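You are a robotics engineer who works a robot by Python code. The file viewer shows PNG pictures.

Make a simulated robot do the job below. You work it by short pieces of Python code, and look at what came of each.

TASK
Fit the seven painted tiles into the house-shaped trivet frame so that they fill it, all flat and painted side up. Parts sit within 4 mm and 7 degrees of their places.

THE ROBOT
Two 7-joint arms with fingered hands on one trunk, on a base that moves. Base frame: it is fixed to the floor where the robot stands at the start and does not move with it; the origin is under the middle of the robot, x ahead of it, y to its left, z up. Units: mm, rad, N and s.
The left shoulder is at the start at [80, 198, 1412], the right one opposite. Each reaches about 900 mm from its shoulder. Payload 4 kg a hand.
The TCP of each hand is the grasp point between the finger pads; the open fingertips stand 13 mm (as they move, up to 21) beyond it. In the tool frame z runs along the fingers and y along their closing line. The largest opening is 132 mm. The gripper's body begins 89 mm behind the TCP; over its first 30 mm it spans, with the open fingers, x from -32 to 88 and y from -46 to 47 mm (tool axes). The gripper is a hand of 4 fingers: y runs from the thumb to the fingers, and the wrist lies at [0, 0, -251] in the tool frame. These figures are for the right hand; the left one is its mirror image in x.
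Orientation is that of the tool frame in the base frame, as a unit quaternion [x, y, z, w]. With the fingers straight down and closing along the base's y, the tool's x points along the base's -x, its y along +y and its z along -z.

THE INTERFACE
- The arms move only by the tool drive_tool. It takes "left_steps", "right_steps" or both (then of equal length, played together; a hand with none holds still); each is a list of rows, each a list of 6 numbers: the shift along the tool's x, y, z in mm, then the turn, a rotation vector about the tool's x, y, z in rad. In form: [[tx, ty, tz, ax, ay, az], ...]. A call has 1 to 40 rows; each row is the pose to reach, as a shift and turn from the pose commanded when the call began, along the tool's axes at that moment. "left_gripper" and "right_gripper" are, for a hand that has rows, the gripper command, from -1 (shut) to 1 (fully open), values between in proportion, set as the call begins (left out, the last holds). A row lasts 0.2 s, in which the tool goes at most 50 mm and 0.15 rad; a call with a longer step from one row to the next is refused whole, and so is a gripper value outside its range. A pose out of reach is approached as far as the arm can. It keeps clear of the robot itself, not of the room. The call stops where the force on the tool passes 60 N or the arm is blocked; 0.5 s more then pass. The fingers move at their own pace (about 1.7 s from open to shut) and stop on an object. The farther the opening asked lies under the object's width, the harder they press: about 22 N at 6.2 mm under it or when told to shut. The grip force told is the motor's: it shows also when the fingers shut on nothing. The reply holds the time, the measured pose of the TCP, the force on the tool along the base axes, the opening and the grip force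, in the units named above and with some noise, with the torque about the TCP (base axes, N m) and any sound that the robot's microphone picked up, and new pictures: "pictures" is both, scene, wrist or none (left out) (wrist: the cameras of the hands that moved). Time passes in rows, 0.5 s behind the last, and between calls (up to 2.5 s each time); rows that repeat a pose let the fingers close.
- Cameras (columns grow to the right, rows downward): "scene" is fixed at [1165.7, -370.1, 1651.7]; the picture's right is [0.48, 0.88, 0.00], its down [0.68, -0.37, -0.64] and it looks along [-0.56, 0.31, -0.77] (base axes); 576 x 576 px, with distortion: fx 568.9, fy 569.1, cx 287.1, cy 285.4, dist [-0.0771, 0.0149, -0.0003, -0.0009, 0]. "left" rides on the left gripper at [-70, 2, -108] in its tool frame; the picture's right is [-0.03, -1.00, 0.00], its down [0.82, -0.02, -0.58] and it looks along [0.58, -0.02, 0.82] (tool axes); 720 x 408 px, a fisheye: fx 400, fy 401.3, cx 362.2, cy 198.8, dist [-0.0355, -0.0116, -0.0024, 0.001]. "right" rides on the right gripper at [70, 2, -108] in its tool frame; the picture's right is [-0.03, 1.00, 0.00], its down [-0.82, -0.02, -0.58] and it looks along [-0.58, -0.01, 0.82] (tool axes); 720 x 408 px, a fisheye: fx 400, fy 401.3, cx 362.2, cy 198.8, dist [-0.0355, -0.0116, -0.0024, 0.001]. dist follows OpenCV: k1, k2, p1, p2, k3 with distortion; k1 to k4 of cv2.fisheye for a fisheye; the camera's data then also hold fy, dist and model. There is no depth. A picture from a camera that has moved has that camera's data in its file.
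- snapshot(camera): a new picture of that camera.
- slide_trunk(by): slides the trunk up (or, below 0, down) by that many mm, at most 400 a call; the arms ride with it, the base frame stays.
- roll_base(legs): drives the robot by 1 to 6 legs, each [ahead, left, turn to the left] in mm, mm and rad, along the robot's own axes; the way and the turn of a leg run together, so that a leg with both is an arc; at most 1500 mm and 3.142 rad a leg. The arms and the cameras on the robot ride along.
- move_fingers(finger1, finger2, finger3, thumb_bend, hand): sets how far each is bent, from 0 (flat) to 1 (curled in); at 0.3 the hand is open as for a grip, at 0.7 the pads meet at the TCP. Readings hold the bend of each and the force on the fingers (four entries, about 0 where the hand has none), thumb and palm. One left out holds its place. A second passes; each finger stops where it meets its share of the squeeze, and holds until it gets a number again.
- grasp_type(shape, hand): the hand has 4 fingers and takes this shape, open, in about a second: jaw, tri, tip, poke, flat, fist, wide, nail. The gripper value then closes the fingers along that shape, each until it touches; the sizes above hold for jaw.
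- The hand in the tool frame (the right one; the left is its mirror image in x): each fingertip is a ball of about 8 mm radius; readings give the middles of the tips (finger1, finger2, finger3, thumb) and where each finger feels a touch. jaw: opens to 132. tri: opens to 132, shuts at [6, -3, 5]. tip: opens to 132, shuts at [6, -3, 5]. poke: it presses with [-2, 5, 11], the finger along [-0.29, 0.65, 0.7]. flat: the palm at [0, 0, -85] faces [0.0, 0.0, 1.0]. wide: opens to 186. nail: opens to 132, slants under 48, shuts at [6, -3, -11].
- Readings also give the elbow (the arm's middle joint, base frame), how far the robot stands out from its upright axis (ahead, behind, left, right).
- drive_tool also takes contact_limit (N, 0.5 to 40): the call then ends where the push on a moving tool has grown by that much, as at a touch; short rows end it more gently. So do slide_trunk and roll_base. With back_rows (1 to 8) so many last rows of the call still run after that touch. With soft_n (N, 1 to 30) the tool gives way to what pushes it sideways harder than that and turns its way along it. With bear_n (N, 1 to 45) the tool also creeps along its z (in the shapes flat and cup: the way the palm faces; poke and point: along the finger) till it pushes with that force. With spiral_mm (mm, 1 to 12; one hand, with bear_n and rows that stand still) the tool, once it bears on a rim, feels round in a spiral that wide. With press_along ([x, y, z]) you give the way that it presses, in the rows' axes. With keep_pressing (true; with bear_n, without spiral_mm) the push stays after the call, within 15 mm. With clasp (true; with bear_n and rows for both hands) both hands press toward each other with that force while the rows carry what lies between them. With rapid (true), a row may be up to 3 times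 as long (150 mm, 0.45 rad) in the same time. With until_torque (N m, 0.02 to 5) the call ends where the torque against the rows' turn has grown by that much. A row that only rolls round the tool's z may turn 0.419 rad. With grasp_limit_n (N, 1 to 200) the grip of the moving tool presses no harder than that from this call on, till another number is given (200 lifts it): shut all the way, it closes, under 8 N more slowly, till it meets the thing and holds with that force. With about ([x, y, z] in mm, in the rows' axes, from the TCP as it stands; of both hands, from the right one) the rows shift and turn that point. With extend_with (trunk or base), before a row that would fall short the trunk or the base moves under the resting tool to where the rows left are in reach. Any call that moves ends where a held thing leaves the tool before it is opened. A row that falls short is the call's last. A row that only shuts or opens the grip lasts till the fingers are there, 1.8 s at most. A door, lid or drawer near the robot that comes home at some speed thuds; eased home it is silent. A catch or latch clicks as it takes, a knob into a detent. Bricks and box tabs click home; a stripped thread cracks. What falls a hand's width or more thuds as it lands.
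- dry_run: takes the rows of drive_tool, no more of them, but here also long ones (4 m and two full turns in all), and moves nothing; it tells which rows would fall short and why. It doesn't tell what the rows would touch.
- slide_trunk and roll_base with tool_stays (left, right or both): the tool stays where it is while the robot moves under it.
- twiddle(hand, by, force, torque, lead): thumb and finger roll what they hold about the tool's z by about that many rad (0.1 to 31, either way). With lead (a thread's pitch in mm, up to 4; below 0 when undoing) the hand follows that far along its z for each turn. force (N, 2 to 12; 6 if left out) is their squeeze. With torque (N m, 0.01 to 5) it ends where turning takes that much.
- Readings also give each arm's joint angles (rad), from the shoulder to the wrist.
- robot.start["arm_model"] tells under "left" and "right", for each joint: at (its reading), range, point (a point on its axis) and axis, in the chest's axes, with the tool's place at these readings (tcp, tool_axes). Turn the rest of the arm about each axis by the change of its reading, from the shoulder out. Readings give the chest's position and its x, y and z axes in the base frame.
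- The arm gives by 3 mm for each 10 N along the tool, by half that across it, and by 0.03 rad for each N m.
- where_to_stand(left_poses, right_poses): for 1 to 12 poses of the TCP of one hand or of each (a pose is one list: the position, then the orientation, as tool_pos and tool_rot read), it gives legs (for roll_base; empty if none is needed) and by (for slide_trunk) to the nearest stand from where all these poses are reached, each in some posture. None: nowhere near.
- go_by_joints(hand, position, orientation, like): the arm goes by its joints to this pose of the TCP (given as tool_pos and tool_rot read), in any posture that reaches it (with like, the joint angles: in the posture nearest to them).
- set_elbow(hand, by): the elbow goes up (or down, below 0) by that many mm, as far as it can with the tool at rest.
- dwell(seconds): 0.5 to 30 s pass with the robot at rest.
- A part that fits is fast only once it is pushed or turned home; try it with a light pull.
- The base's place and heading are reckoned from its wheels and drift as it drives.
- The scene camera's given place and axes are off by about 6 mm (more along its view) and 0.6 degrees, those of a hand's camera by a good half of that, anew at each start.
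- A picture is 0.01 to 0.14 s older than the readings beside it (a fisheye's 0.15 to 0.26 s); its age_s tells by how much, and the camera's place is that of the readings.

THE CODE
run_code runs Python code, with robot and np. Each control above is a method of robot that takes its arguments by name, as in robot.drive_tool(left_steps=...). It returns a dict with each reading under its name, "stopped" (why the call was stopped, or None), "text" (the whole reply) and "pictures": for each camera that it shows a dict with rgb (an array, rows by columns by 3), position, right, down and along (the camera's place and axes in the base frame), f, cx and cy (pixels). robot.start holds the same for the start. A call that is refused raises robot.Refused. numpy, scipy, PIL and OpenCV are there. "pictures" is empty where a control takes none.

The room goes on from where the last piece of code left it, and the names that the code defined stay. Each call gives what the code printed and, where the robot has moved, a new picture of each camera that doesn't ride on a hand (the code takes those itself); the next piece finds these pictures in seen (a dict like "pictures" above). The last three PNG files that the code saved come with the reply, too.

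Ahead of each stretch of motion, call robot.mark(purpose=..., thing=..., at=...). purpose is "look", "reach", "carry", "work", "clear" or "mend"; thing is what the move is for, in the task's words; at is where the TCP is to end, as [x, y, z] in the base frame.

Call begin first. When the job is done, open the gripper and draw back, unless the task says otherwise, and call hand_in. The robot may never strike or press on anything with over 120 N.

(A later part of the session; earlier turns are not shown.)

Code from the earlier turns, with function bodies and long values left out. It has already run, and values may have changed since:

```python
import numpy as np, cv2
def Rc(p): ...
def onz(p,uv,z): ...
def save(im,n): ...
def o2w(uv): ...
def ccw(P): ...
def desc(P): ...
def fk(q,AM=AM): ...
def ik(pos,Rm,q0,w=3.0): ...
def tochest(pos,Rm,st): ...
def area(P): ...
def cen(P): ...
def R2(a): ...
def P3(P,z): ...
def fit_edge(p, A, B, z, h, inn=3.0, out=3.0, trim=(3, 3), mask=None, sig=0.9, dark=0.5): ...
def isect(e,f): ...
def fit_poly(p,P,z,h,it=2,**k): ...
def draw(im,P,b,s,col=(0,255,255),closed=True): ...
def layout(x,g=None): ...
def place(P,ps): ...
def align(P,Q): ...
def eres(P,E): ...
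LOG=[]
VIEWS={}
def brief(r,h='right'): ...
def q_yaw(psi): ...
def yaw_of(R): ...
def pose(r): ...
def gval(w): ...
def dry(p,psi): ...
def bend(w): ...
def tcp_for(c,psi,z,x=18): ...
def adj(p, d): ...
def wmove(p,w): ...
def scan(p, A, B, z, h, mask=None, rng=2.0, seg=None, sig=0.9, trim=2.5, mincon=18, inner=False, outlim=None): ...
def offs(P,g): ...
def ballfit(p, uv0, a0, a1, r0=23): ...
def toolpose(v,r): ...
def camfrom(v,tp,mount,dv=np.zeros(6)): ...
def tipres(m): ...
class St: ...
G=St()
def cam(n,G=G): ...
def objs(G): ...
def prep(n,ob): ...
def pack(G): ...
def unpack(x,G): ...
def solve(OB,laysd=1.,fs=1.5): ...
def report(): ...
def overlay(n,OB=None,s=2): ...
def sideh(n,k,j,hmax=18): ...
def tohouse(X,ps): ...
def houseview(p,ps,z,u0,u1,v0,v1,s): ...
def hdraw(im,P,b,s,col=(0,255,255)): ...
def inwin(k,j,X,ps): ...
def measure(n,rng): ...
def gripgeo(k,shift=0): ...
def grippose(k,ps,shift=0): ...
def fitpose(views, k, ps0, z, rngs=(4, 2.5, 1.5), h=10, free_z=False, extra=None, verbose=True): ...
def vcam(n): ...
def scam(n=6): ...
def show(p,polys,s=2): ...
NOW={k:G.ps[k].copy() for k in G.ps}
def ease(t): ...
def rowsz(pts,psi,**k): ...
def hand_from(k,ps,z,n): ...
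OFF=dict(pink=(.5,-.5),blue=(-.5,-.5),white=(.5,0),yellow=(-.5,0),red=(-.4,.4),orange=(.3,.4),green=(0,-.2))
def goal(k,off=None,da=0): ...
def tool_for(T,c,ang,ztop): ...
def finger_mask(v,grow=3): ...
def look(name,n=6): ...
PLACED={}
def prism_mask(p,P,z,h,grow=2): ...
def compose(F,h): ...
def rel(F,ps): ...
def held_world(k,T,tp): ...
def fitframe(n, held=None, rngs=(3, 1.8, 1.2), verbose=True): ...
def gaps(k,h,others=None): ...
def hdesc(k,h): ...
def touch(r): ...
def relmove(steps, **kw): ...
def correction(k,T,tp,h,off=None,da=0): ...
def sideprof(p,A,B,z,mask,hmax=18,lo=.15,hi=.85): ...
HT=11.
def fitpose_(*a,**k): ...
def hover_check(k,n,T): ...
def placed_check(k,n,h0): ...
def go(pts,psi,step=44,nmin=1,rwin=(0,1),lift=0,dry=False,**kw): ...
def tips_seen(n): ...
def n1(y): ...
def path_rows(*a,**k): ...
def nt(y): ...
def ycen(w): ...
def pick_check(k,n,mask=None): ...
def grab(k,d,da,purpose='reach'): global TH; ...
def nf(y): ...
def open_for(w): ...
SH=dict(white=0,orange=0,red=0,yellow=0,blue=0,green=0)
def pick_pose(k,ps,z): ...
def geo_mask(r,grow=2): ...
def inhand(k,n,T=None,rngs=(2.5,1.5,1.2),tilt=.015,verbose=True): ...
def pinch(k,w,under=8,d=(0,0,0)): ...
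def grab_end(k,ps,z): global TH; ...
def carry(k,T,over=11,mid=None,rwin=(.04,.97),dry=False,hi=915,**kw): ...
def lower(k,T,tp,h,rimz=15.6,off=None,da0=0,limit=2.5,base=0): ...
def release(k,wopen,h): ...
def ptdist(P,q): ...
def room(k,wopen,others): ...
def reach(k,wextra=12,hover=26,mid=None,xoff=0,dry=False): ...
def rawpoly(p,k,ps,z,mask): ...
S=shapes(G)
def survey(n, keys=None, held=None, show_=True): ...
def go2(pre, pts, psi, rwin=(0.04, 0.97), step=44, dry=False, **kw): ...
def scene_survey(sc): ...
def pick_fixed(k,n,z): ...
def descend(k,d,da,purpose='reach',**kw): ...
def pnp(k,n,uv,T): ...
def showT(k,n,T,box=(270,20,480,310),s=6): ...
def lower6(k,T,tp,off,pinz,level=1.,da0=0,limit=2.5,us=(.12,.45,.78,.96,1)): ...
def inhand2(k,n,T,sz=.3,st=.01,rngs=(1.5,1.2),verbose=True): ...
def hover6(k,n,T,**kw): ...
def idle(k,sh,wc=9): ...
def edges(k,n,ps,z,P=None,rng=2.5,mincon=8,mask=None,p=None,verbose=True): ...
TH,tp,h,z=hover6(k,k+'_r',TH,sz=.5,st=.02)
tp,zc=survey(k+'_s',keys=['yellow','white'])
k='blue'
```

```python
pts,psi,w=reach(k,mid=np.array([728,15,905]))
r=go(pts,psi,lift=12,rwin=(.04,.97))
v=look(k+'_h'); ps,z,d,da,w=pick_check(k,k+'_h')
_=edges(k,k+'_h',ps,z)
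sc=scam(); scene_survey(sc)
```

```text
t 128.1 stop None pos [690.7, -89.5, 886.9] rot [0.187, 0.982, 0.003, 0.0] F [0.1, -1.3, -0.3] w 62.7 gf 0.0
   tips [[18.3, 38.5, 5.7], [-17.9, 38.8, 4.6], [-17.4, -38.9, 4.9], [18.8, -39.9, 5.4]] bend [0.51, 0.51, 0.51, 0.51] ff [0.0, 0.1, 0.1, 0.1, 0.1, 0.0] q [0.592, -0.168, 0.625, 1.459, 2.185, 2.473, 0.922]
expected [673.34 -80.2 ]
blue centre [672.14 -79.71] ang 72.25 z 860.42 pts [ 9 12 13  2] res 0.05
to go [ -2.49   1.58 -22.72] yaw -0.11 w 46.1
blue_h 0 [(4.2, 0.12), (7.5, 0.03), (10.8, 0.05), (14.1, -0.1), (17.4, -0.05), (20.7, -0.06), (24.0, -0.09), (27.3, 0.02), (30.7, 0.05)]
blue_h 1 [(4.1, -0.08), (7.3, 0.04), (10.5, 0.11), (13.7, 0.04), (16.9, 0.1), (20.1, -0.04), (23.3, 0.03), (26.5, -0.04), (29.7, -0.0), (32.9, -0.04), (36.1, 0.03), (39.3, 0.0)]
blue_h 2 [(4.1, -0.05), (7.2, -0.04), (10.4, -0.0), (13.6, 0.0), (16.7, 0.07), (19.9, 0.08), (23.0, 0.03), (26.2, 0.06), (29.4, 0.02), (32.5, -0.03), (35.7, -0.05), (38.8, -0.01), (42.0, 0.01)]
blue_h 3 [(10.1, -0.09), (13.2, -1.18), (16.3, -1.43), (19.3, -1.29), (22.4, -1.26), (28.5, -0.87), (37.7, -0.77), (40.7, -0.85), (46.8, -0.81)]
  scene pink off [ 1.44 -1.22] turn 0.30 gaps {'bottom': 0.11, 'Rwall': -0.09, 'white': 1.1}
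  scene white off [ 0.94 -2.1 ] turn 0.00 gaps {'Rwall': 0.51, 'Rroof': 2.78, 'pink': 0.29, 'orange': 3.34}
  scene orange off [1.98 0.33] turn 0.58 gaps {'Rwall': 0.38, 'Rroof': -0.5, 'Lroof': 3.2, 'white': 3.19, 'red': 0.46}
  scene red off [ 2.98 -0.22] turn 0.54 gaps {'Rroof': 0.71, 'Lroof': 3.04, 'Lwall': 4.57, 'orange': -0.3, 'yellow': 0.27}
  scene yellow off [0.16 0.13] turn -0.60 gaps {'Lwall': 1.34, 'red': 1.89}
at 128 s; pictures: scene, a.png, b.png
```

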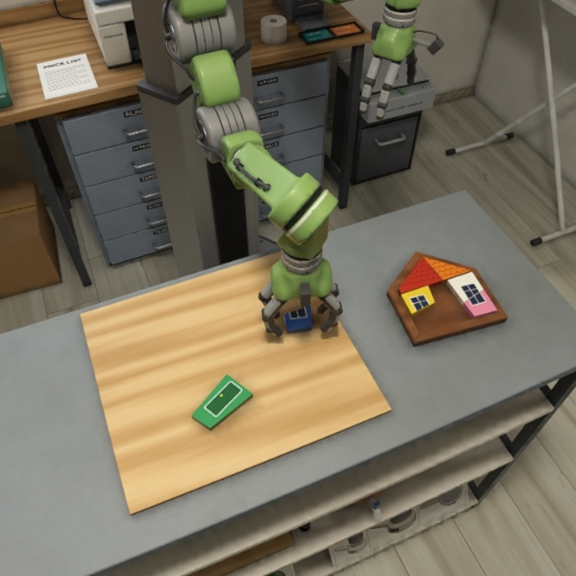

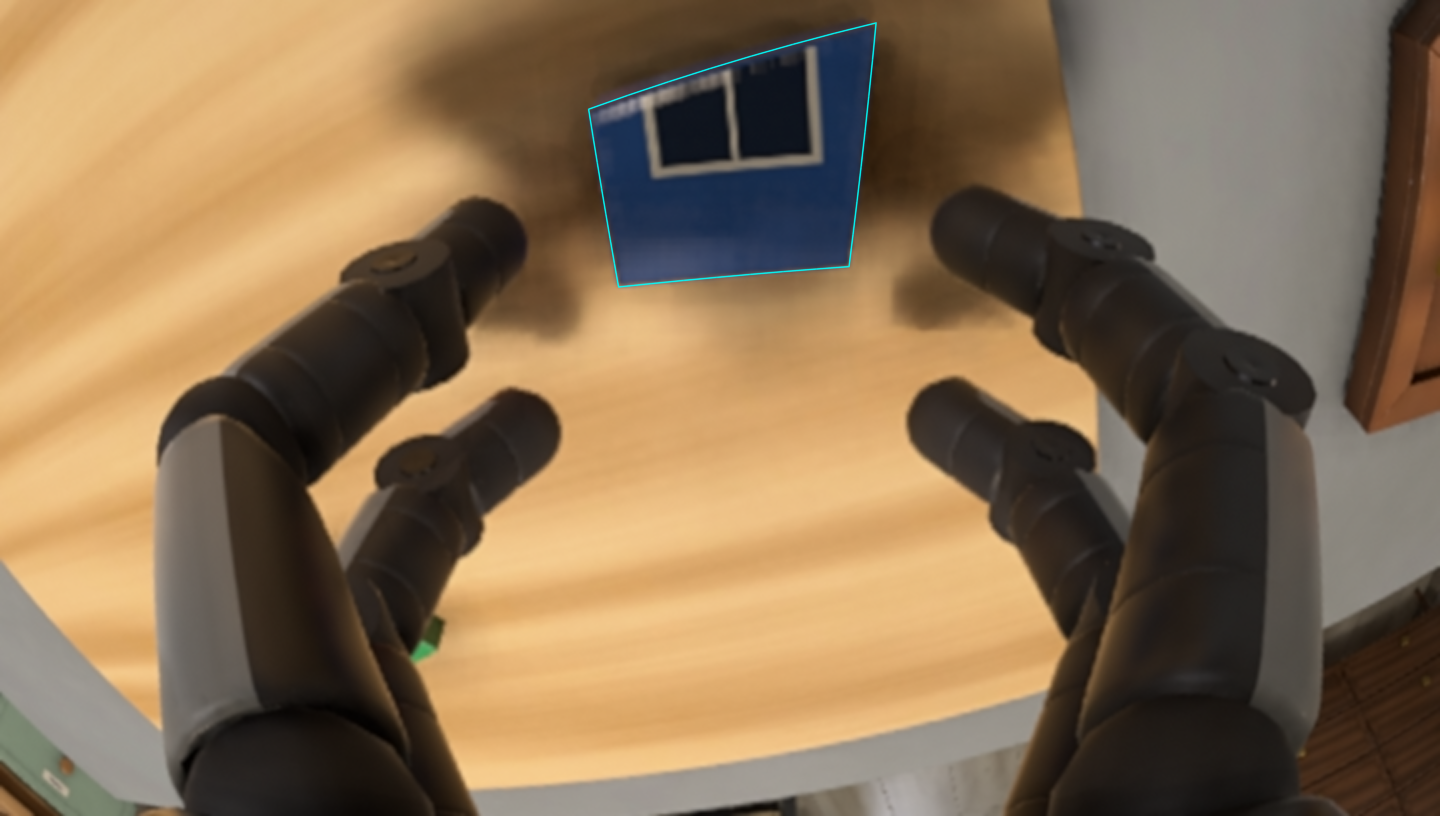

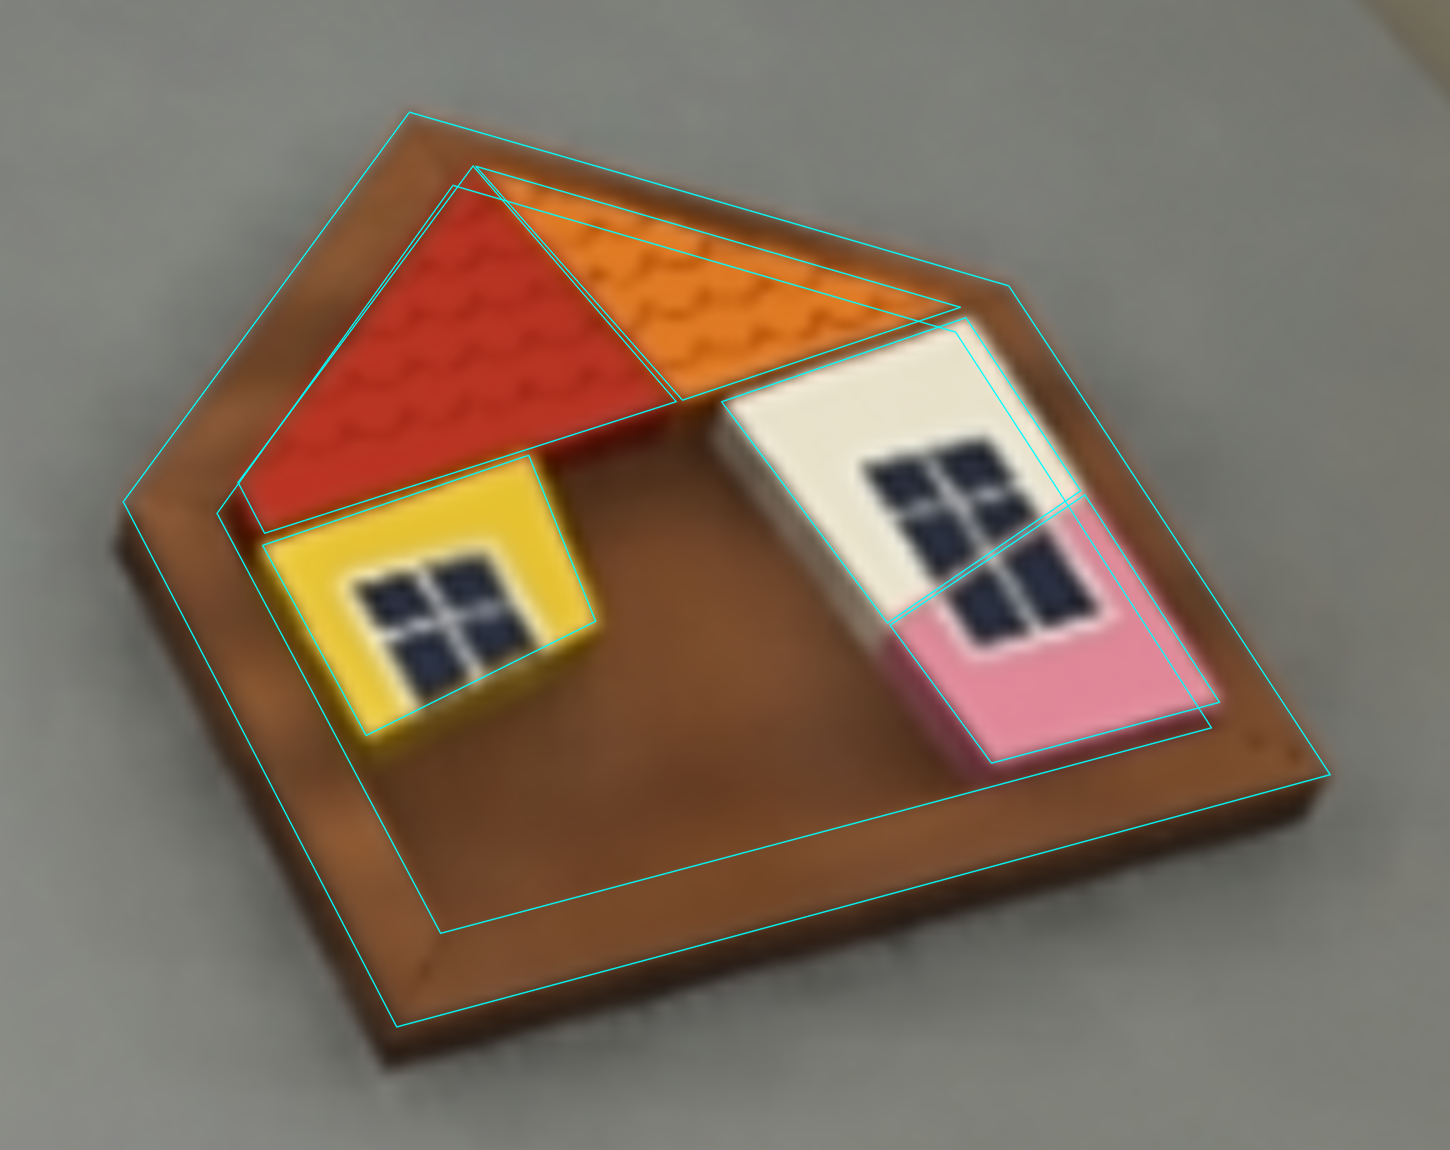

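```python
ps,z,d,da,w=pick_fixed(k,k+'_h',859.3)
d[2]-=.2
r=descend(k,d,da,contact_limit=5)
v=look(k+'_d'); out=pick_check(k,k+'_d'); out2=pick_fixed(k,k+'_d',859.3)
```

```text
blue centre [672.7  -79.78] ang 72.11 z 859.3 pts [ 9 12 13  3] res 0.07
to go [ -1.95   1.47 -23.84] yaw -0.25 w 46.1
t 129.7 stop None pos [689.7, -88.7, 864.9] rot [0.191, 0.982, 0.003, -0.001] F [0.7, -0.2, 0.2] w 62.7 gf 0.0
   tips [[18.3, 38.5, 5.7], [-17.9, 38.8, 4.6], [-17.4, -38.9, 4.9], [18.8, -39.9, 5.4]] bend [0.51, 0.51, 0.51, 0.51] ff [0.0, 0.0, 0.1, 0.0, 0.0, 0.1] q [0.588, -0.15, 0.543, 1.466, 2.26, 2.368, 1.011]
[]
expected [673.34 -80.2 ]
blue centre [673.27 -80.01] ang 72.2 z 860.68 pts [ 9 12 13  3] res 0.02
to go [ 0.43 -0.48  1.07] yaw 0.31 w 46.1
blue centre [673.27 -80.01] ang 72.2 z 860.68 pts [ 9 12 13  3] res 0.02
to go [ 0.43 -0.48 -0.31] yaw 0.31 w 46.1
at 130 s; pictures: scene, a.png
```

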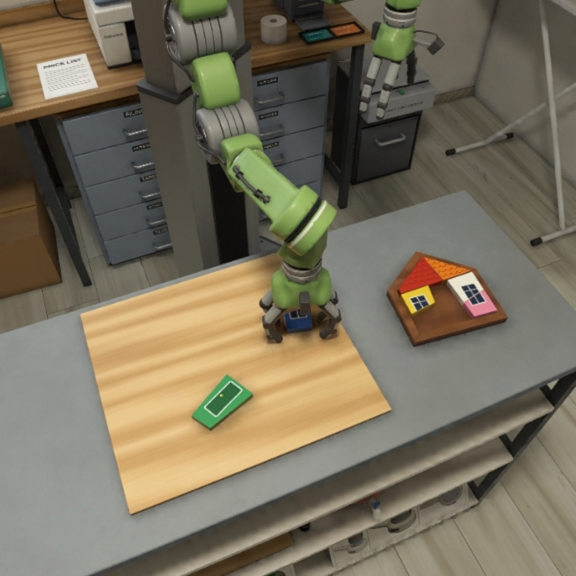

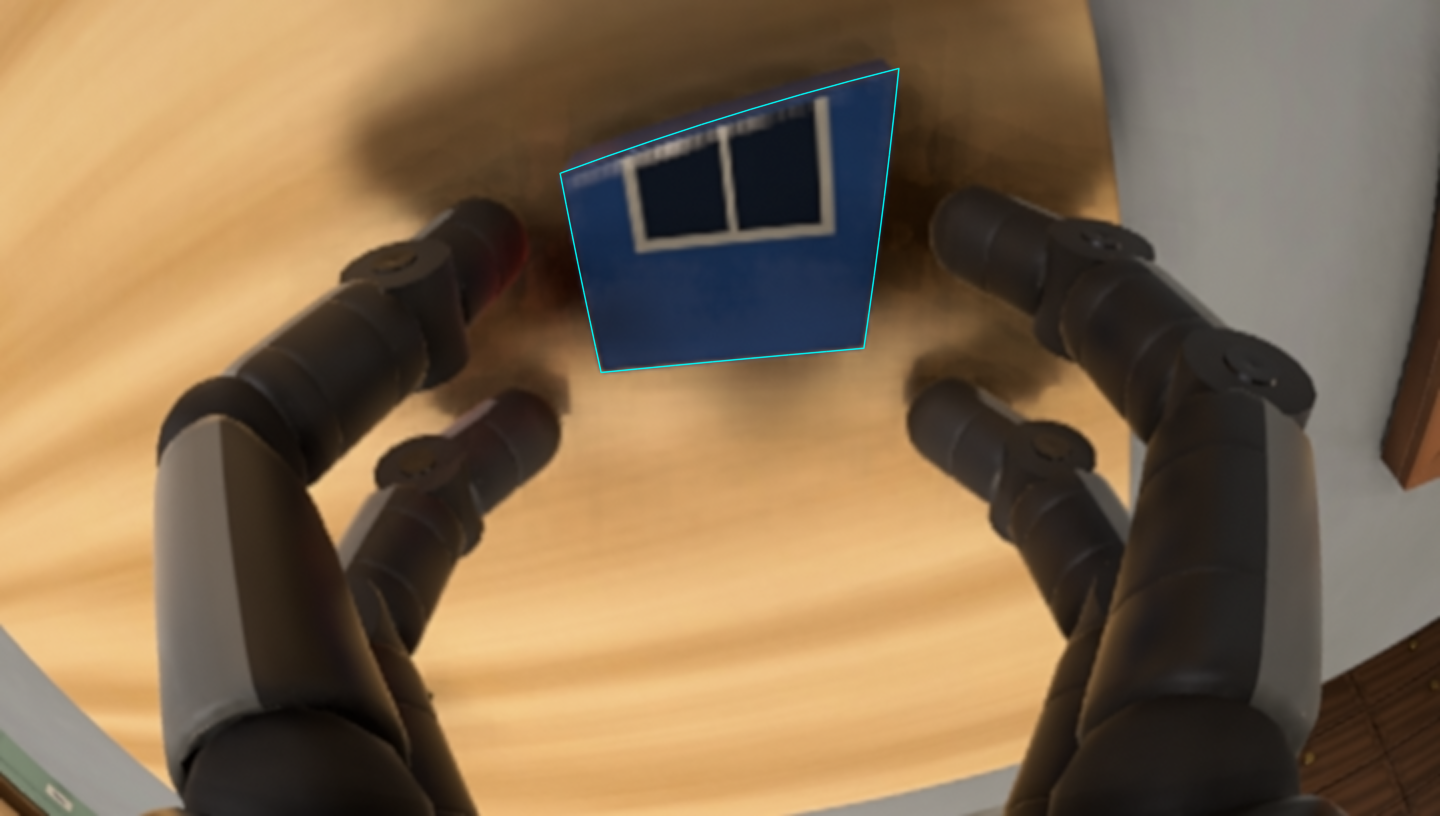

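```python
ps,z,d,da,w=out
R0_=pose(LOG[-1])[1]; row=[float(a) for a in np.r_[R0_.inv().apply([.3,-.4,-.3]),0,0,0]]
r=robot.drive_tool(right_steps=[row]*5,right_gripper=gval(w-11),grasp_limit_n=18); brief(r); print(touch(r))
v=look(k+'_g'); T0=hand_from(k,ps,z,k+'_d'); print(T0[1]); TH=inhand2(k,k+'_g',T0)
p=vcam(k+'_g'); ps_,z_,_=held_world(k,TH,toolpose(*VIEWS[k+'_g'])); save(255*(show(p,[(place(S[k],ps_),z_)])/255.)**.7,'a.png')
carry(k,TH,mid=np.array([748,12,905]),over=10.5,dry=True)
```

```text
t 131.8 stop None pos [691.1, -88.1, 862.1] rot [0.192, 0.981, 0.004, -0.001] F [-0.4, -0.6, 0.1] w 36.5 gf 8.0
   tips [[17.5, 29.1, 4.7], [-17.7, 14.5, 1.8], [-18.0, -16.4, 1.6], [17.7, -28.1, 4.6]] bend [0.57, 0.67, 0.66, 0.58] ff [8.8, 0.0, 0.1, 0.0, 8.7, 0.0] q [0.588, -0.147, 0.541, 1.464, 2.264, 2.367, 1.011]
['right_touch: [[19.5, 23.3, 4.0], -, -, [19.6, -23.5, 5.3]]']
[17.96603812  0.86509683  3.1021012 ]
blue in hand: centre [18.51  1.97  3.16] tilt deg [0.1 0.4] u-axis 4.14 pts [ 3 12  6  3] res 0.05
12 every row is in reach [[691.0, -88.0, 867.0], [693.0, -84.0, 882.0], [705.0, -64.0, 899.0], [723.0, -30.0, 907.0], [742.0, 5.0, 911.0], [761.0, 40.0, 911.0], [779.0, 74.0, 908.0], [791.0, 98.0, 899.0], [796.0, 107.0, 888.0], [797.0, 109.0, 883.0], [797.0, 109.0, 882.0], [797.0, 109.0, 882.0]]
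at 132 s; pictures: scene, a.png
```

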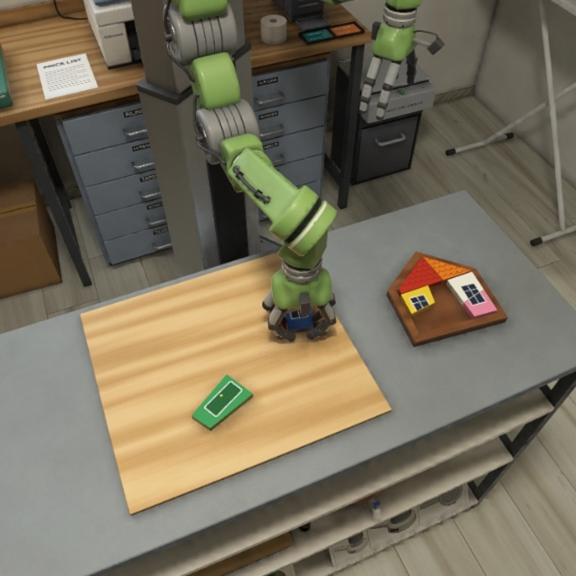

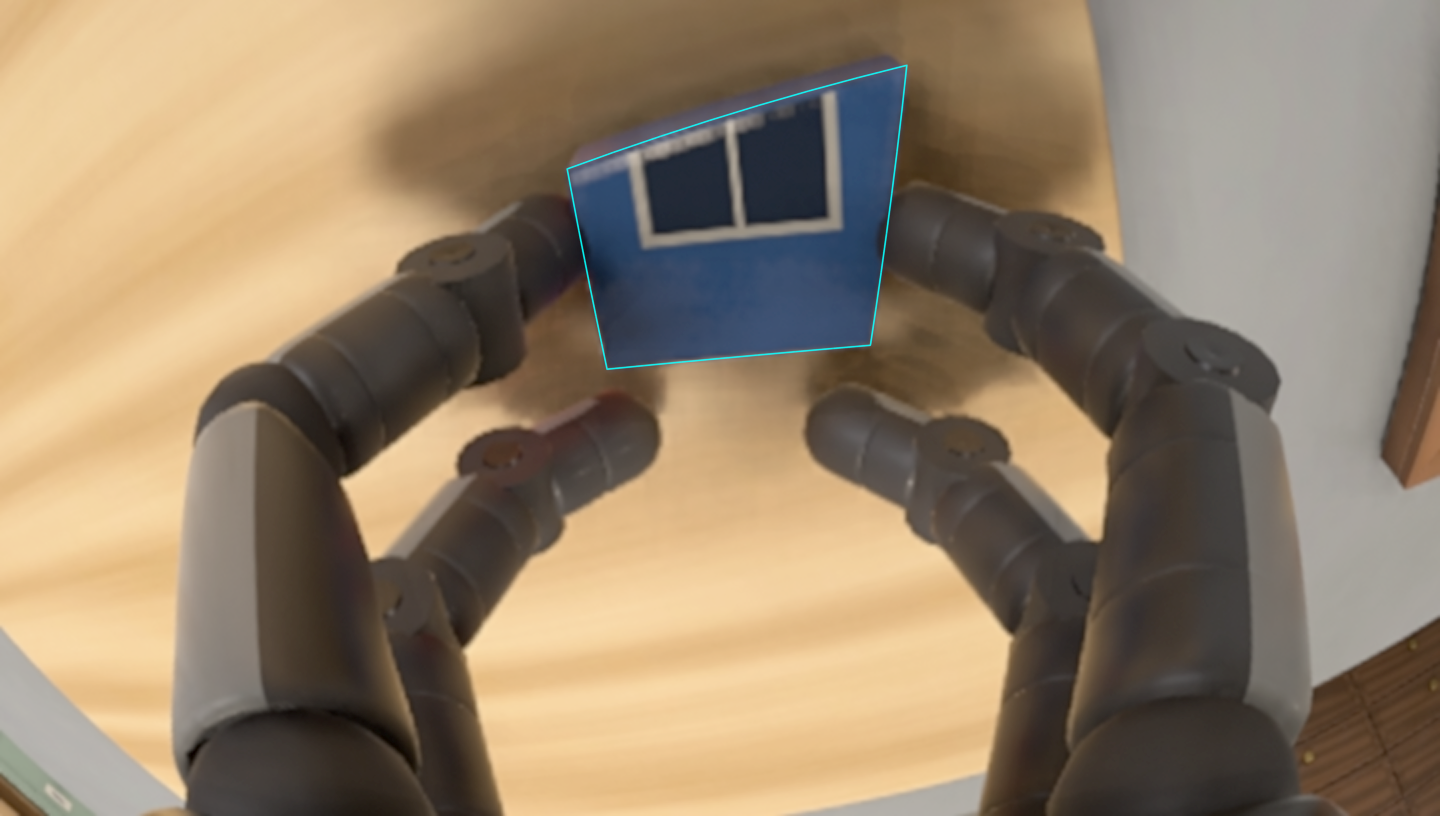

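```python
r=carry(k,TH,mid=np.array([748,12,905]),over=10.5)
v=look(k+'_p'); TH,tp,h,z=hover6(k,k+'_p',TH,sz=.4,st=.02)
```

```text
t 134.4 stop None pos [794.5, 108.6, 883.2] rot [0.137, 0.991, -0.002, 0.003] F [-0.8, -0.3, -0.7] w 36.6 gf 5.6
   tips [[17.7, 30.1, 5.6], [-17.9, 17.2, 3.2], [-17.7, -16.8, 3.6], [17.7, -28.1, 4.6]] bend [0.57, 0.66, 0.65, 0.58] ff [6.5, 0.1, 0.0, 0.0, 6.5, 0.0] q [0.173, 0.415, 0.286, 1.065, 2.358, 2.201, 1.421]
['right_touch: [[19.6, 24.0, 5.0], -, -, [19.5, -22.8, 5.3]]']
blue in hand: centre [18.71  1.83  3.12] tilt deg [-0.2  0.5] u-axis 3.94 pts [ 3 12  7  3] res 0.15
frame fit: shift [-0.55 -0.73 -0.22] rot deg [-0.03  0.03  0.09] {'o0': 22, 'o1': 23, 'o4': 14} res 0.05
blue off [-1.83  1.97] turn -0.30 gaps {'bottom': 3.32, 'Lwall': -0.49, 'yellow': -1.11} bottom over rim 11.27 tilt [0.1 0.8] pinch over rim 25.40
at 134 s; pictures: scene, a.png
```

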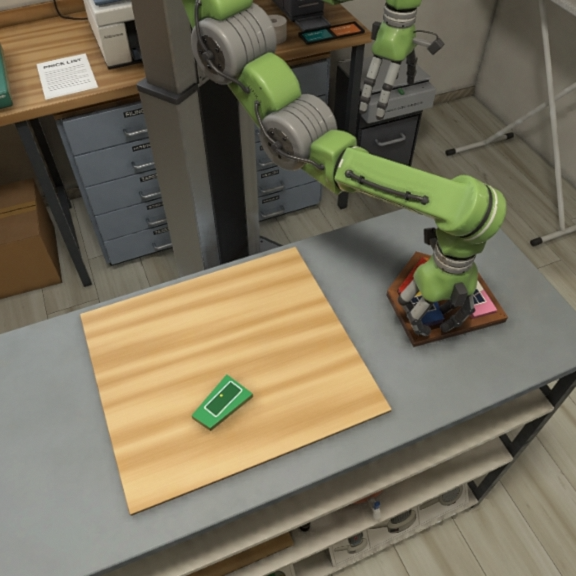

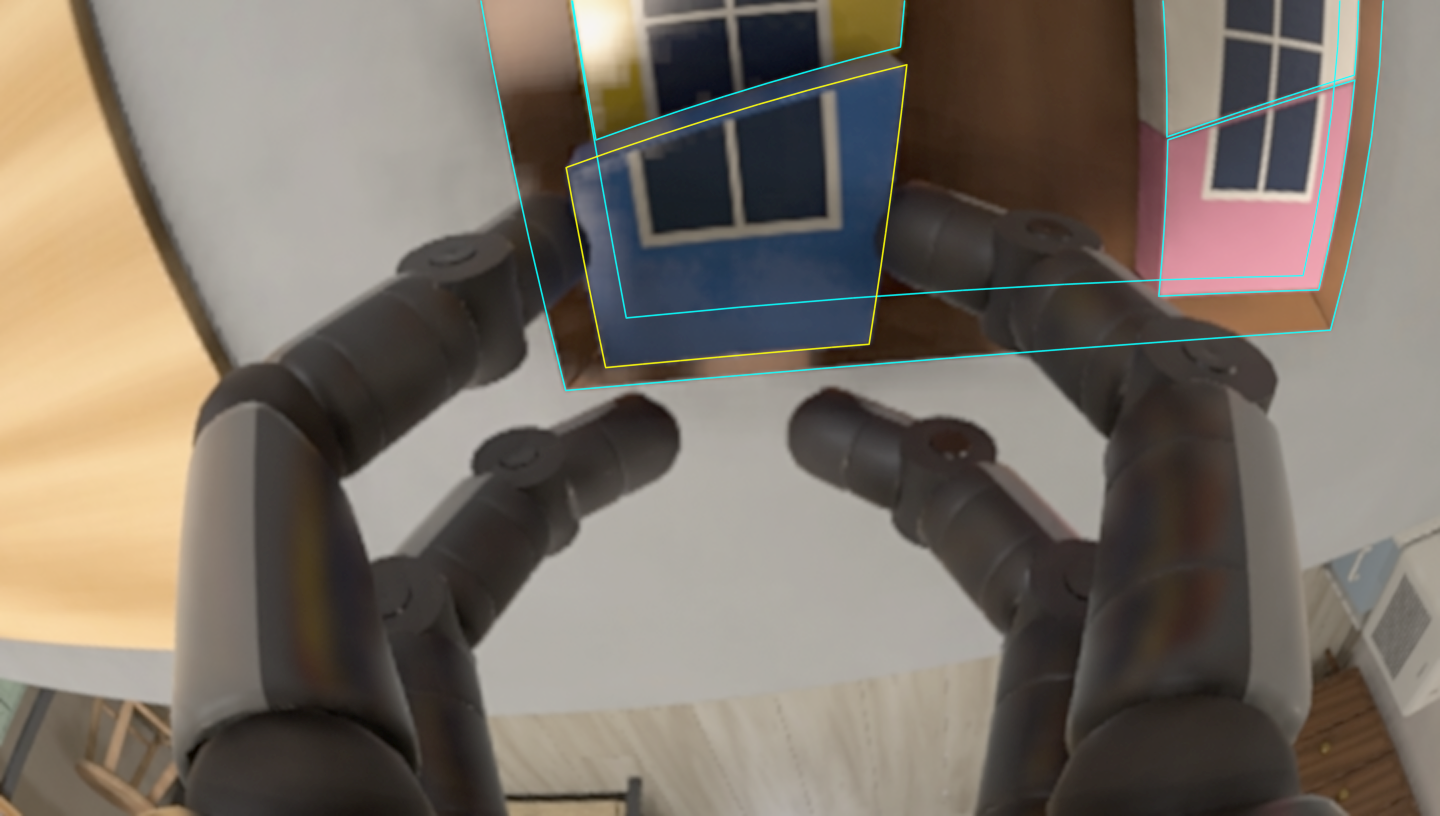

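```python
r=lower6(k,TH,tp,off=(-.1,.0),pinz=16.8,level=0.,us=(.05,.35,.72,.95,1,1))
v=look(k+'_q'); TH,tp,h,z=hover6(k,k+'_q',TH,sz=.4,st=.02)
```

```text
shift [ 2.3  1.4 -8.6] turn deg [-0.  -0.  -0.3]
t 136.1 stop None pos [796.0, 108.8, 874.8] rot [0.133, 0.991, -0.002, 0.002] F [0.4, -0.4, -0.1] w 36.4 gf 3.8
   tips [[18.4, 29.0, 5.1], [-17.9, 17.2, 3.2], [-18.8, -17.7, 2.8], [17.8, -28.8, 5.4]] bend [0.57, 0.65, 0.65, 0.58] ff [6.3, 0.0, 0.0, 0.1, 6.4, 0.0] q [0.173, 0.433, 0.26, 1.045, 2.386, 2.155, 1.44]
['right_touch: [[18.5, 23.8, 4.9], -, -, [19.0, -23.4, 6.1]]']
blue in hand: centre [18.6   1.69  3.04] tilt deg [-0.2  0.6] u-axis 4.05 pts [ 3 12  6  3] res 0.09
frame fit: shift [ 0.28  0.01 -0.8 ] rot deg [-0.03 -0.03  0.09] {'i3': 1, 'o0': 19, 'o1': 25, 'o4': 12} res 0.02
blue off [0.12 0.38] turn 0.31 gaps {'bottom': 1.7, 'Lwall': 1.5, 'yellow': 1.07} bottom over rim 2.15 tilt [0.1 0.9] pinch over rim 16.20
at 136 s; pictures: scene, a.png
```

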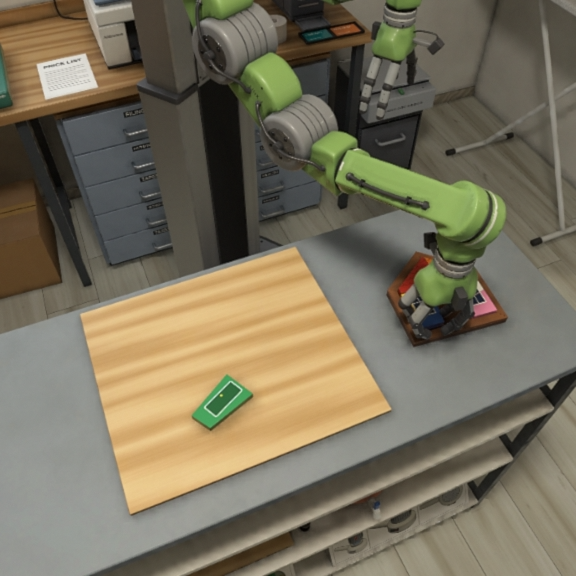

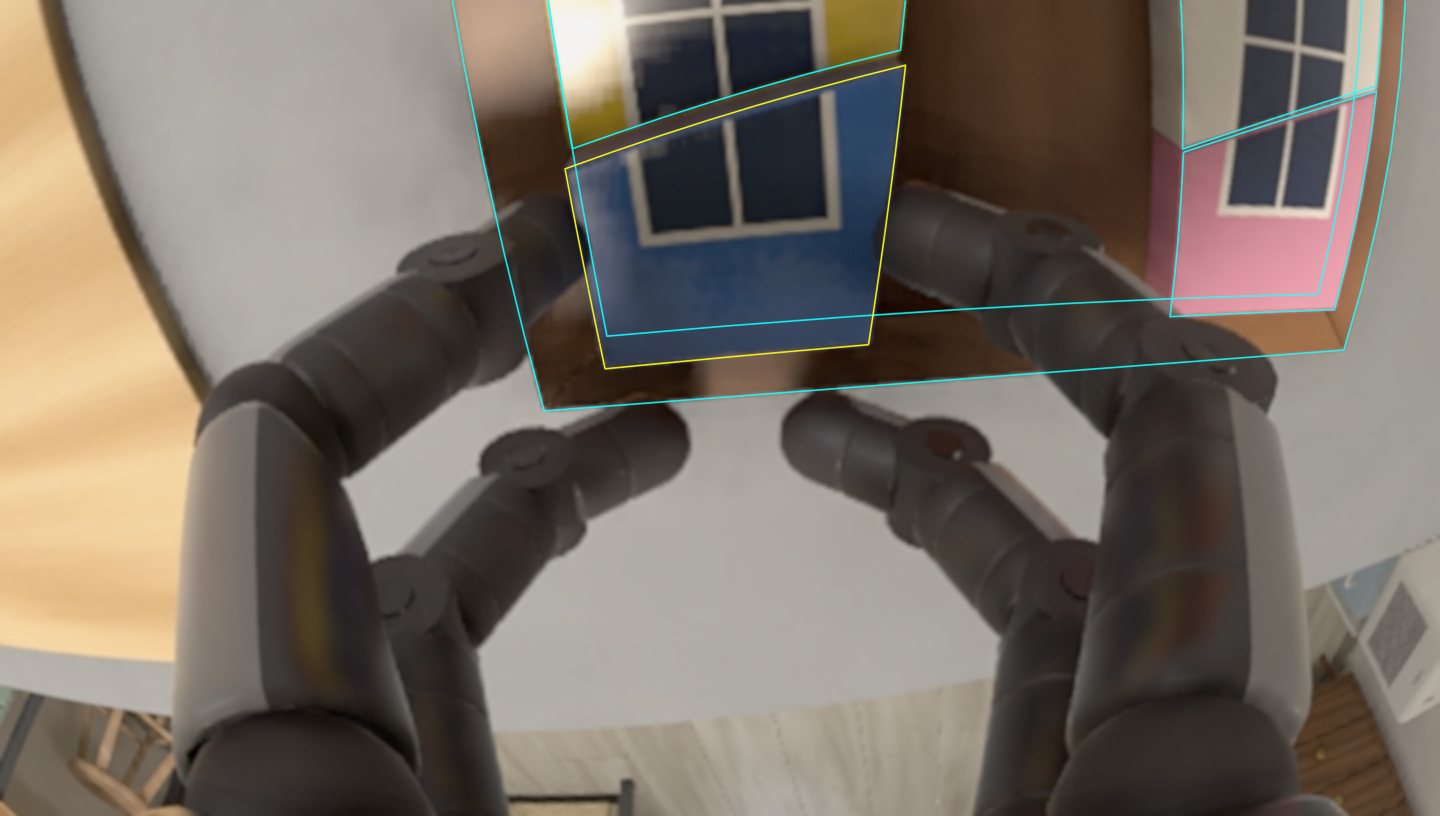

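```python
tp=release(k,66,h)
tp,zc=survey(k+'_s',keys=['blue','pink'])
```

```text
t 137.8 stop None pos [796.0, 108.9, 874.9] rot [0.133, 0.991, -0.002, 0.002] F [0.0, 0.5, -0.1] w 65.1 gf 0.0
   tips [[18.1, 41.3, 4.6], [-18.6, 39.9, 5.5], [-18.4, -41.3, 5.1], [17.9, -40.9, 5.6]] bend [0.5, 0.51, 0.5, 0.51] ff [0.0, 0.1, 0.0, 0.1, 0.1, 0.1] q [0.173, 0.433, 0.26, 1.045, 2.386, 2.157, 1.438]
[]
frame fit: shift [ 0.16 -0.01 -0.69] rot deg [-0.03 -0.05  0.06] {'i3': 6, 'o0': 27, 'o1': 25, 'o4': 16} res 0.04
blue in hand: centre [19.5   1.31  8.43] tilt deg [-0.2 -0.4] u-axis 3.85 pts [ 9 12 13  2] res 0.06
  free fit: blue off [-0.15  1.42] turn 0.08 gaps {'bottom': 2.84, 'Lwall': 1.28, 'yellow': -0.09} top 8.00 tilt [-0.2 -0.1]
blue off [-0.06  1.02] turn 0.15 gaps {'bottom': 2.41, 'Lwall': 1.36, 'yellow': 0.34}
frame fit: shift [ 0.16 -0.01 -0.69] rot deg [-0.03 -0.05  0.06] {'i3': 6, 'o0': 27, 'o1': 25, 'o4': 16} res 0.04
tops {'blue': np.float64(8.27), 'pink': np.float64(8.19)} common 8.23
   blue off [-0.16  1.55] turn 0.17 gaps {'bottom': 2.93, 'Lwall': 1.25, 'yellow': -0.19}
   pink off [ 0.02 -0.46] turn 0.36 gaps {'bottom': 0.85, 'Rwall': 1.31, 'white': -0.07}
at 138 s; pictures: scene, a.png
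```

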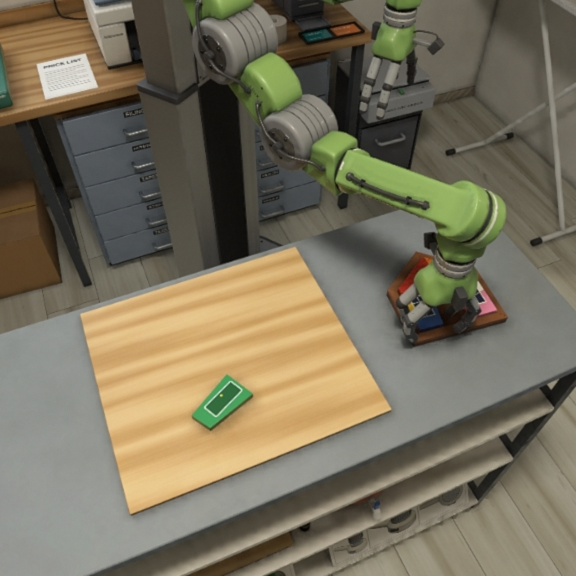

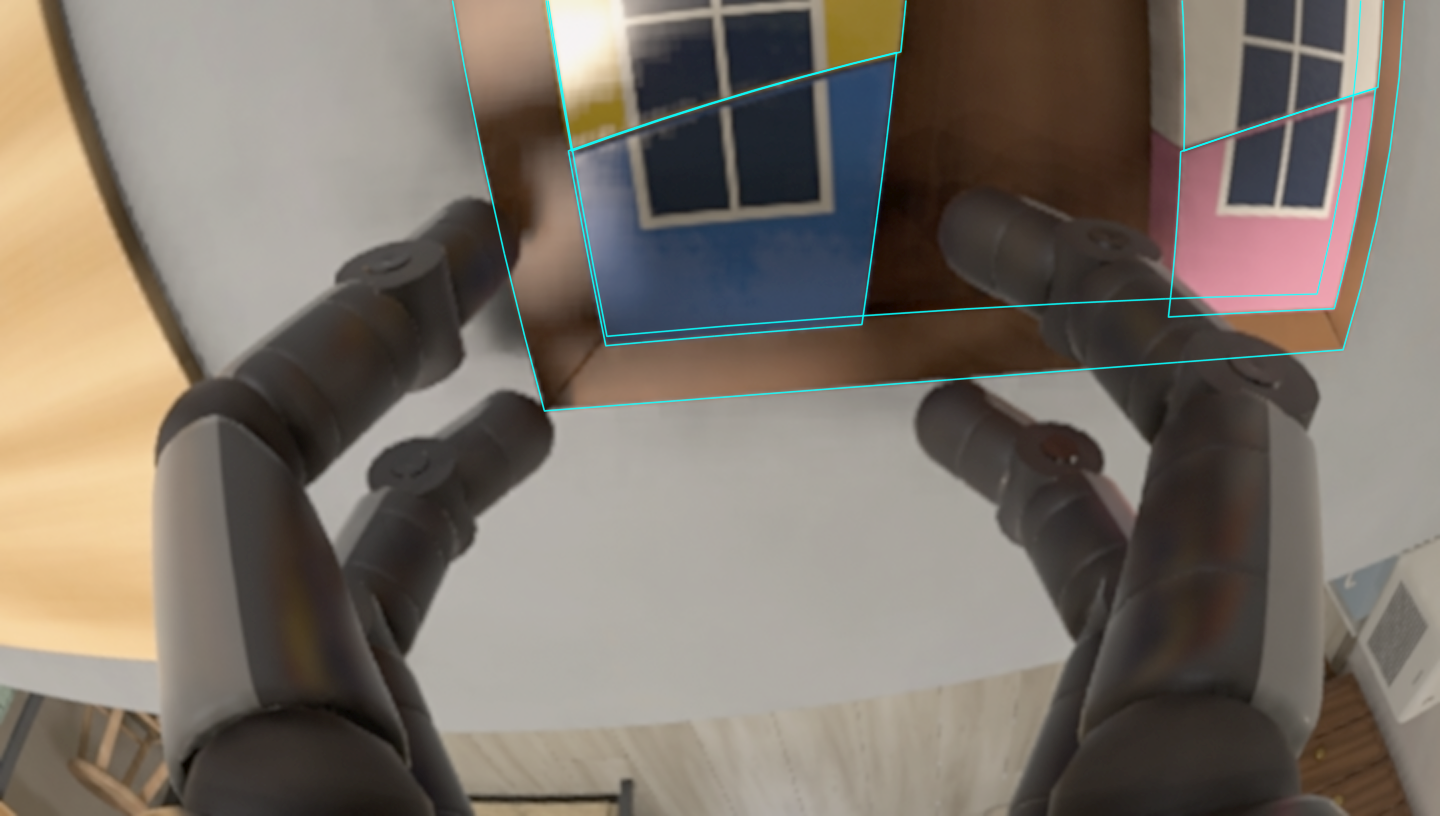

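```python
F=NOW['frame']
def slot_edges(n,items,zs=(7.2,7.9)):
    tp=fitframe(n,verbose=False); p=camfrom(VIEWS[n][0],tp,G.m); m=finger_mask(p)
    for kk,j in items:
        for zz in zs:
            z=G.zf+zz; P=place(S[kk],compose(F,PLACED[kk])); A,B=P[j],P[(j+1)%len(P)]; X=[]
            for uv,sd,e in scan(p,A,B,z,HT,mask=m,rng=2.,sig=1.,mincon=9): X.append(tohouse(np.ravel(onz(p,uv,z))[:2],F)[0])
            if len(X)<2: print(n,kk,'none'); continue
            X=np.array(X); A0,B0=S[kk][j],S[kk][(j+1)%len(P)]; t=(B0-A0)/np.linalg.norm(B0-A0); e=(X-A0)@[t[1],-t[0]]; s=(X-A0)@t
            ok=np.abs(e-np.median(e))<.6; c=np.polyfit(s[ok],e[ok],1)
            print(n,kk,zz,'n',ok.sum(),'into slot at s=%.0f: %.2f, s=%.0f: %.2f'%(s[ok].min(),np.polyval(c,s[ok].min()),s[ok].max(),np.polyval(c,s[ok].max())))
PLACED['blue']=rel(F,fitpose_([(camfrom(VIEWS['blue_s'][0],tp,G.m),finger_mask(VIEWS['blue_s'][0]),1.)],'blue',compose(F,PLACED['blue']),G.zf+7.5,verbose=False)[0])
slot_edges('blue_s',[('blue',2),('yellow',0),('pink',1),('white',2)])
slot_edges('yellow_s',[('yellow',0),('red',1),('orange',2),('white',2)])
slot_edges('red_s',[('red',1),('white',2)])
for n in ['white_s','pink_s']:
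    if n in VIEWS: slot_edges(n,[('white',2),('pink',1)] if n=='white_s' else [('pink',1)])
k='green'; reach(k,dry=True,mid=np.array([790,-80,915]))
sc=scam(); room('green',65,[])
```

```text
blue_s blue 7.2 n 13 into slot at s=5: 0.00, s=43: -0.30
blue_s blue 7.9 n 13 into slot at s=5: -0.15, s=43: -0.45
blue_s yellow none
blue_s yellow none
blue_s pink 7.2 n 4 into slot at s=5: -0.62, s=14: -0.49
blue_s pink 7.9 n 4 into slot at s=5: -0.21, s=14: -0.11
blue_s white 7.2 n 7 into slot at s=34: -0.39, s=53: -0.48
blue_s white 7.9 n 7 into slot at s=34: -0.00, s=53: -0.07
yellow_s yellow 7.2 n 11 into slot at s=4: 0.16, s=35: 0.05
yellow_s yellow 7.9 n 11 into slot at s=4: -0.01, s=35: -0.13
yellow_s red 7.2 n 9 into slot at s=58: -0.22, s=83: 0.27
yellow_s red 7.9 n 11 into slot at s=21: 1.13, s=52: 1.00
yellow_s orange 7.2 n 11 into slot at s=6: -0.25, s=48: -0.23
yellow_s orange 7.9 n 5 into slot at s=6: -0.35, s=20: -0.47
yellow_s white 7.2 n 8 into slot at s=6: -0.23, s=28: -0.47
yellow_s white 7.9 n 8 into slot at s=6: 0.14, s=28: -0.12
red_s red 7.2 n 22 into slot at s=6: -0.92, s=71: 0.05
red_s red 7.9 n 22 into slot at s=6: -0.91, s=71: 0.06
red_s white 7.2 n 4 into slot at s=6: -0.38, s=15: -0.50
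red_s white 7.9 n 4 into slot at s=6: 0.25, s=15: 0.13
white_s white 7.2 n 11 into slot at s=6: -0.87, s=53: -0.63
white_s white 7.9 n 11 into slot at s=6: -1.05, s=53: -0.81
white_s pink 7.2 n 5 into slot at s=6: -0.84, s=28: -0.91
white_s pink 7.9 n 5 into slot at s=6: -1.03, s=28: -1.10
pink_s pink 7.2 n 6 into slot at s=5: -0.83, s=29: -0.90
pink_s pink 7.9 n 5 into slot at s=5: -0.98, s=29: -1.02
24 every row is in reach [[796.0, 109.0, 887.0], [796.0, 106.0, 895.0], [795.0, 93.0, 903.0], [794.0, 73.0, 909.0], [793.0, 52.0, 913.0], [791.0, 30.0, 915.0], [790.0, 9.0, 916.0], [788.0, -12.0, 917.0], [786.0, -33.0, 917.0], [784.0, -54.0, 918.0], [781.0, -75.0, 918.0], [779.0, -97.0, 917.0], [776.0, -118.0, 917.0], [774.0, -139.0, 916.0], [771.0, -160.0, 915.0], [768.0, -181.0, 913.0], [765.0, -202.0, 911.0], [762.0, -223.0, 908.0], [759.0, -243.0, 904.0], [756.0, -257.0, 898.0], [755.0, -263.0, 892.0], [755.0, -264.0, 889.0], [755.0, -264.0, 889.0], [755.0, -264.0, 889.0]]
18 1 {}
18 -1 {}
-18 1 {}
-18 -1 {}
at 138 s; pictures: scene, a.png
```

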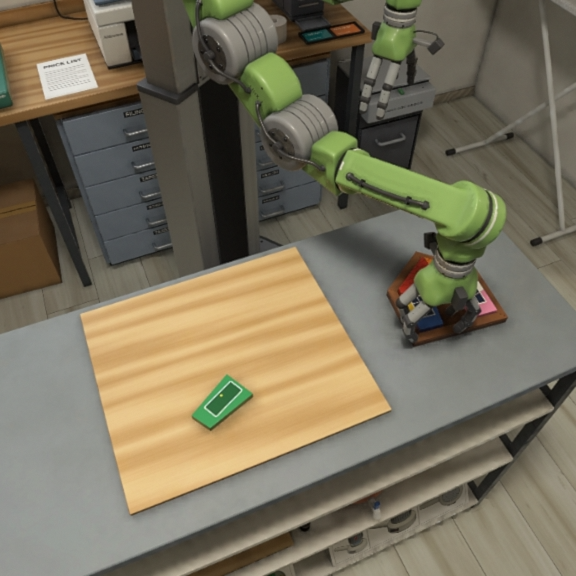

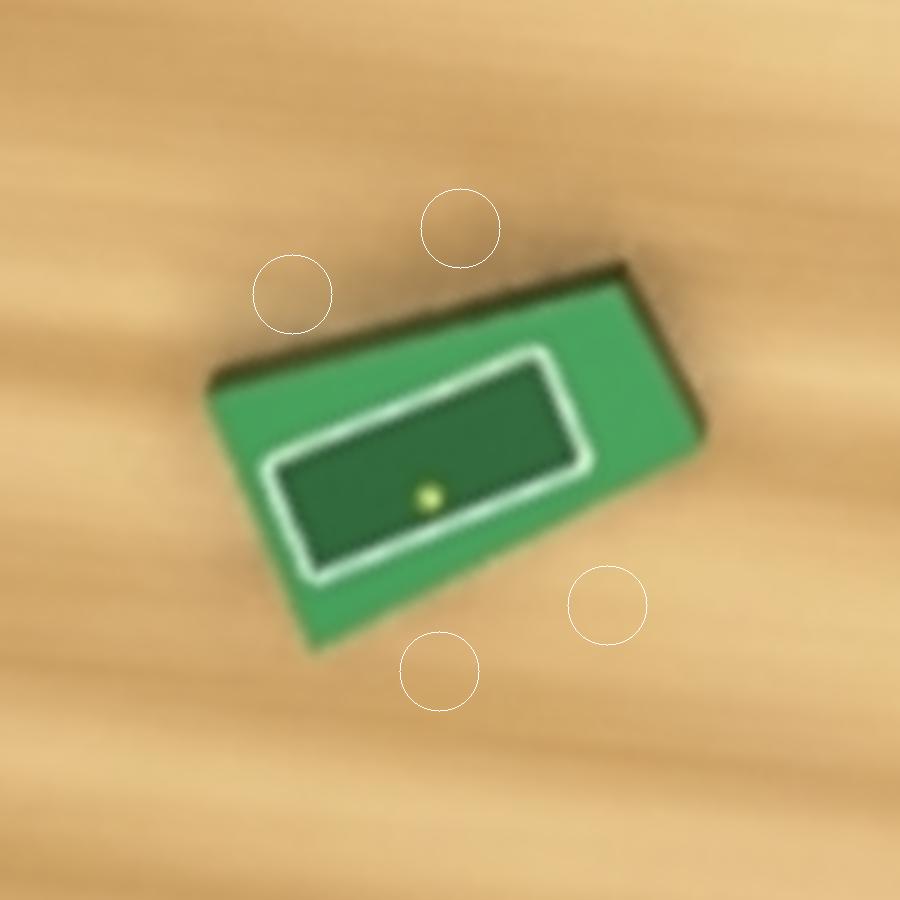

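```python
PLACED['pink']=np.array([0.75,-1.0,0]); PLACED['white']=np.array([0.45,-1.7,0]); OFF['green']=(0.25,-0.1)
pts,psi,w=reach(k,mid=np.array([790,-80,915]))
r=go(pts,psi,lift=12,rwin=(.04,.97))
v=look(k+'_h'); ps,z,d,da,w=pick_check(k,k+'_h')
_=edges(k,k+'_h',ps,z)
sc=scam(); scene_survey(sc)
```

```text
t 143.1 stop None pos [755.9, -263.9, 888.1] rot [0.826, -0.563, -0.001, 0.001] F [-0.7, 0.2, -0.1] w 65.1 gf 0.0
   tips [[18.1, 41.3, 4.6], [-18.6, 39.9, 5.5], [-18.4, -41.3, 5.1], [17.9, -40.9, 5.6]] bend [0.5, 0.51, 0.5, 0.51] ff [0.0, 0.0, 0.0, 0.0, 0.0, 0.0] q [0.944, 0.143, 0.749, 0.84, 2.391, 2.154, -1.539]
expected [ 754.7  -263.32]
green centre [ 754.76 -263.48] ang -157.11 z 859.34 pts [27  9 26 16] res 0.08
to go [ -1.43  -0.61 -24.26] yaw 0.06 w 47.2
green_h 0 [(4.0, -0.58), (7.1, -0.32), (10.2, -0.24), (13.3, -0.3), (16.4, -0.42), (19.5, -0.45), (22.6, -0.57), (25.7, -0.46), (28.8, -0.19), (31.9, -0.31), (35.0, -0.42), (38.1, -0.44), (41.2, -0.56), (44.3, -0.27), (47.4, -0.17), (50.5, -0.1), (53.6, -0.27), (56.7, -0.26), (59.8, 0.01), (62.9, 0.02), (66.0, 0.05), (69.1, 0.09), (72.2, 0.04), (75.3, 0.02), (78.4, 0.06), (81.5, 0.05), (84.6, 0.0)]
green_h 1 [(16.9, 0.16), (20.1, 0.13), (23.3, 0.16), (26.5, 0.17), (29.7, 0.12), (32.9, 0.07)]
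green_h 2 [(4.1, 0.14), (7.2, 0.19), (10.3, 0.15), (13.4, 0.09), (16.5, 0.05), (19.6, -0.02), (22.7, -0.02), (25.8, -0.03), (28.9, -0.07), (32.0, -0.05), (35.2, -0.17), (38.3, -0.09), (41.4, -0.0), (44.5, -0.01), (47.6, -0.02), (50.7, -0.05), (53.8, -0.12), (56.9, -0.16), (60.0, -0.11), (63.1, -0.05), (66.2, -0.02), (69.4, 0.0), (72.5, 0.03), (75.6, 0.02), (78.7, -0.02), (81.8, -0.06)]
green_h 3 [(4.0, -0.0), (7.0, -0.01), (10.1, -0.1), (13.1, -0.06), (16.1, 0.03), (19.2, 0.11), (22.2, 0.11), (25.2, 0.07), (28.3, 0.02), (31.3, 0.06), (34.3, 0.15), (37.3, 0.15), (40.4, 0.16), (43.4, -0.02), (46.4, 0.07), (49.5, 0.12), (52.5, 0.17)]
  scene pink off [ 1.43 -1.23] turn 0.21 gaps {'bottom': 0.14, 'Rwall': -0.05, 'white': 1.06}
  scene white off [ 0.99 -2.09] turn -0.06 gaps {'Rwall': 0.43, 'Rroof': 2.74, 'pink': 0.18, 'orange': 3.31}
  scene orange off [1.95 0.44] turn 0.65 gaps {'Rwall': 0.39, 'Rroof': -0.62, 'Lroof': 3.08, 'white': 3.17, 'red': 0.4}
  scene red off [ 2.97 -0.17] turn 0.41 gaps {'Rroof': 0.66, 'Lroof': 3.11, 'Lwall': 4.52, 'orange': -0.23, 'yellow': 0.44}
  scene yellow off [0.2  0.14] turn -0.61 gaps {'Lwall': 1.38, 'red': 1.88, 'blue': 0.02}
  scene blue off [0.06 0.47] turn 0.28 gaps {'bottom': 1.8, 'Lwall': 1.44, 'yellow': 0.95}
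at 143 s; pictures: scene, a.png, b.png
```

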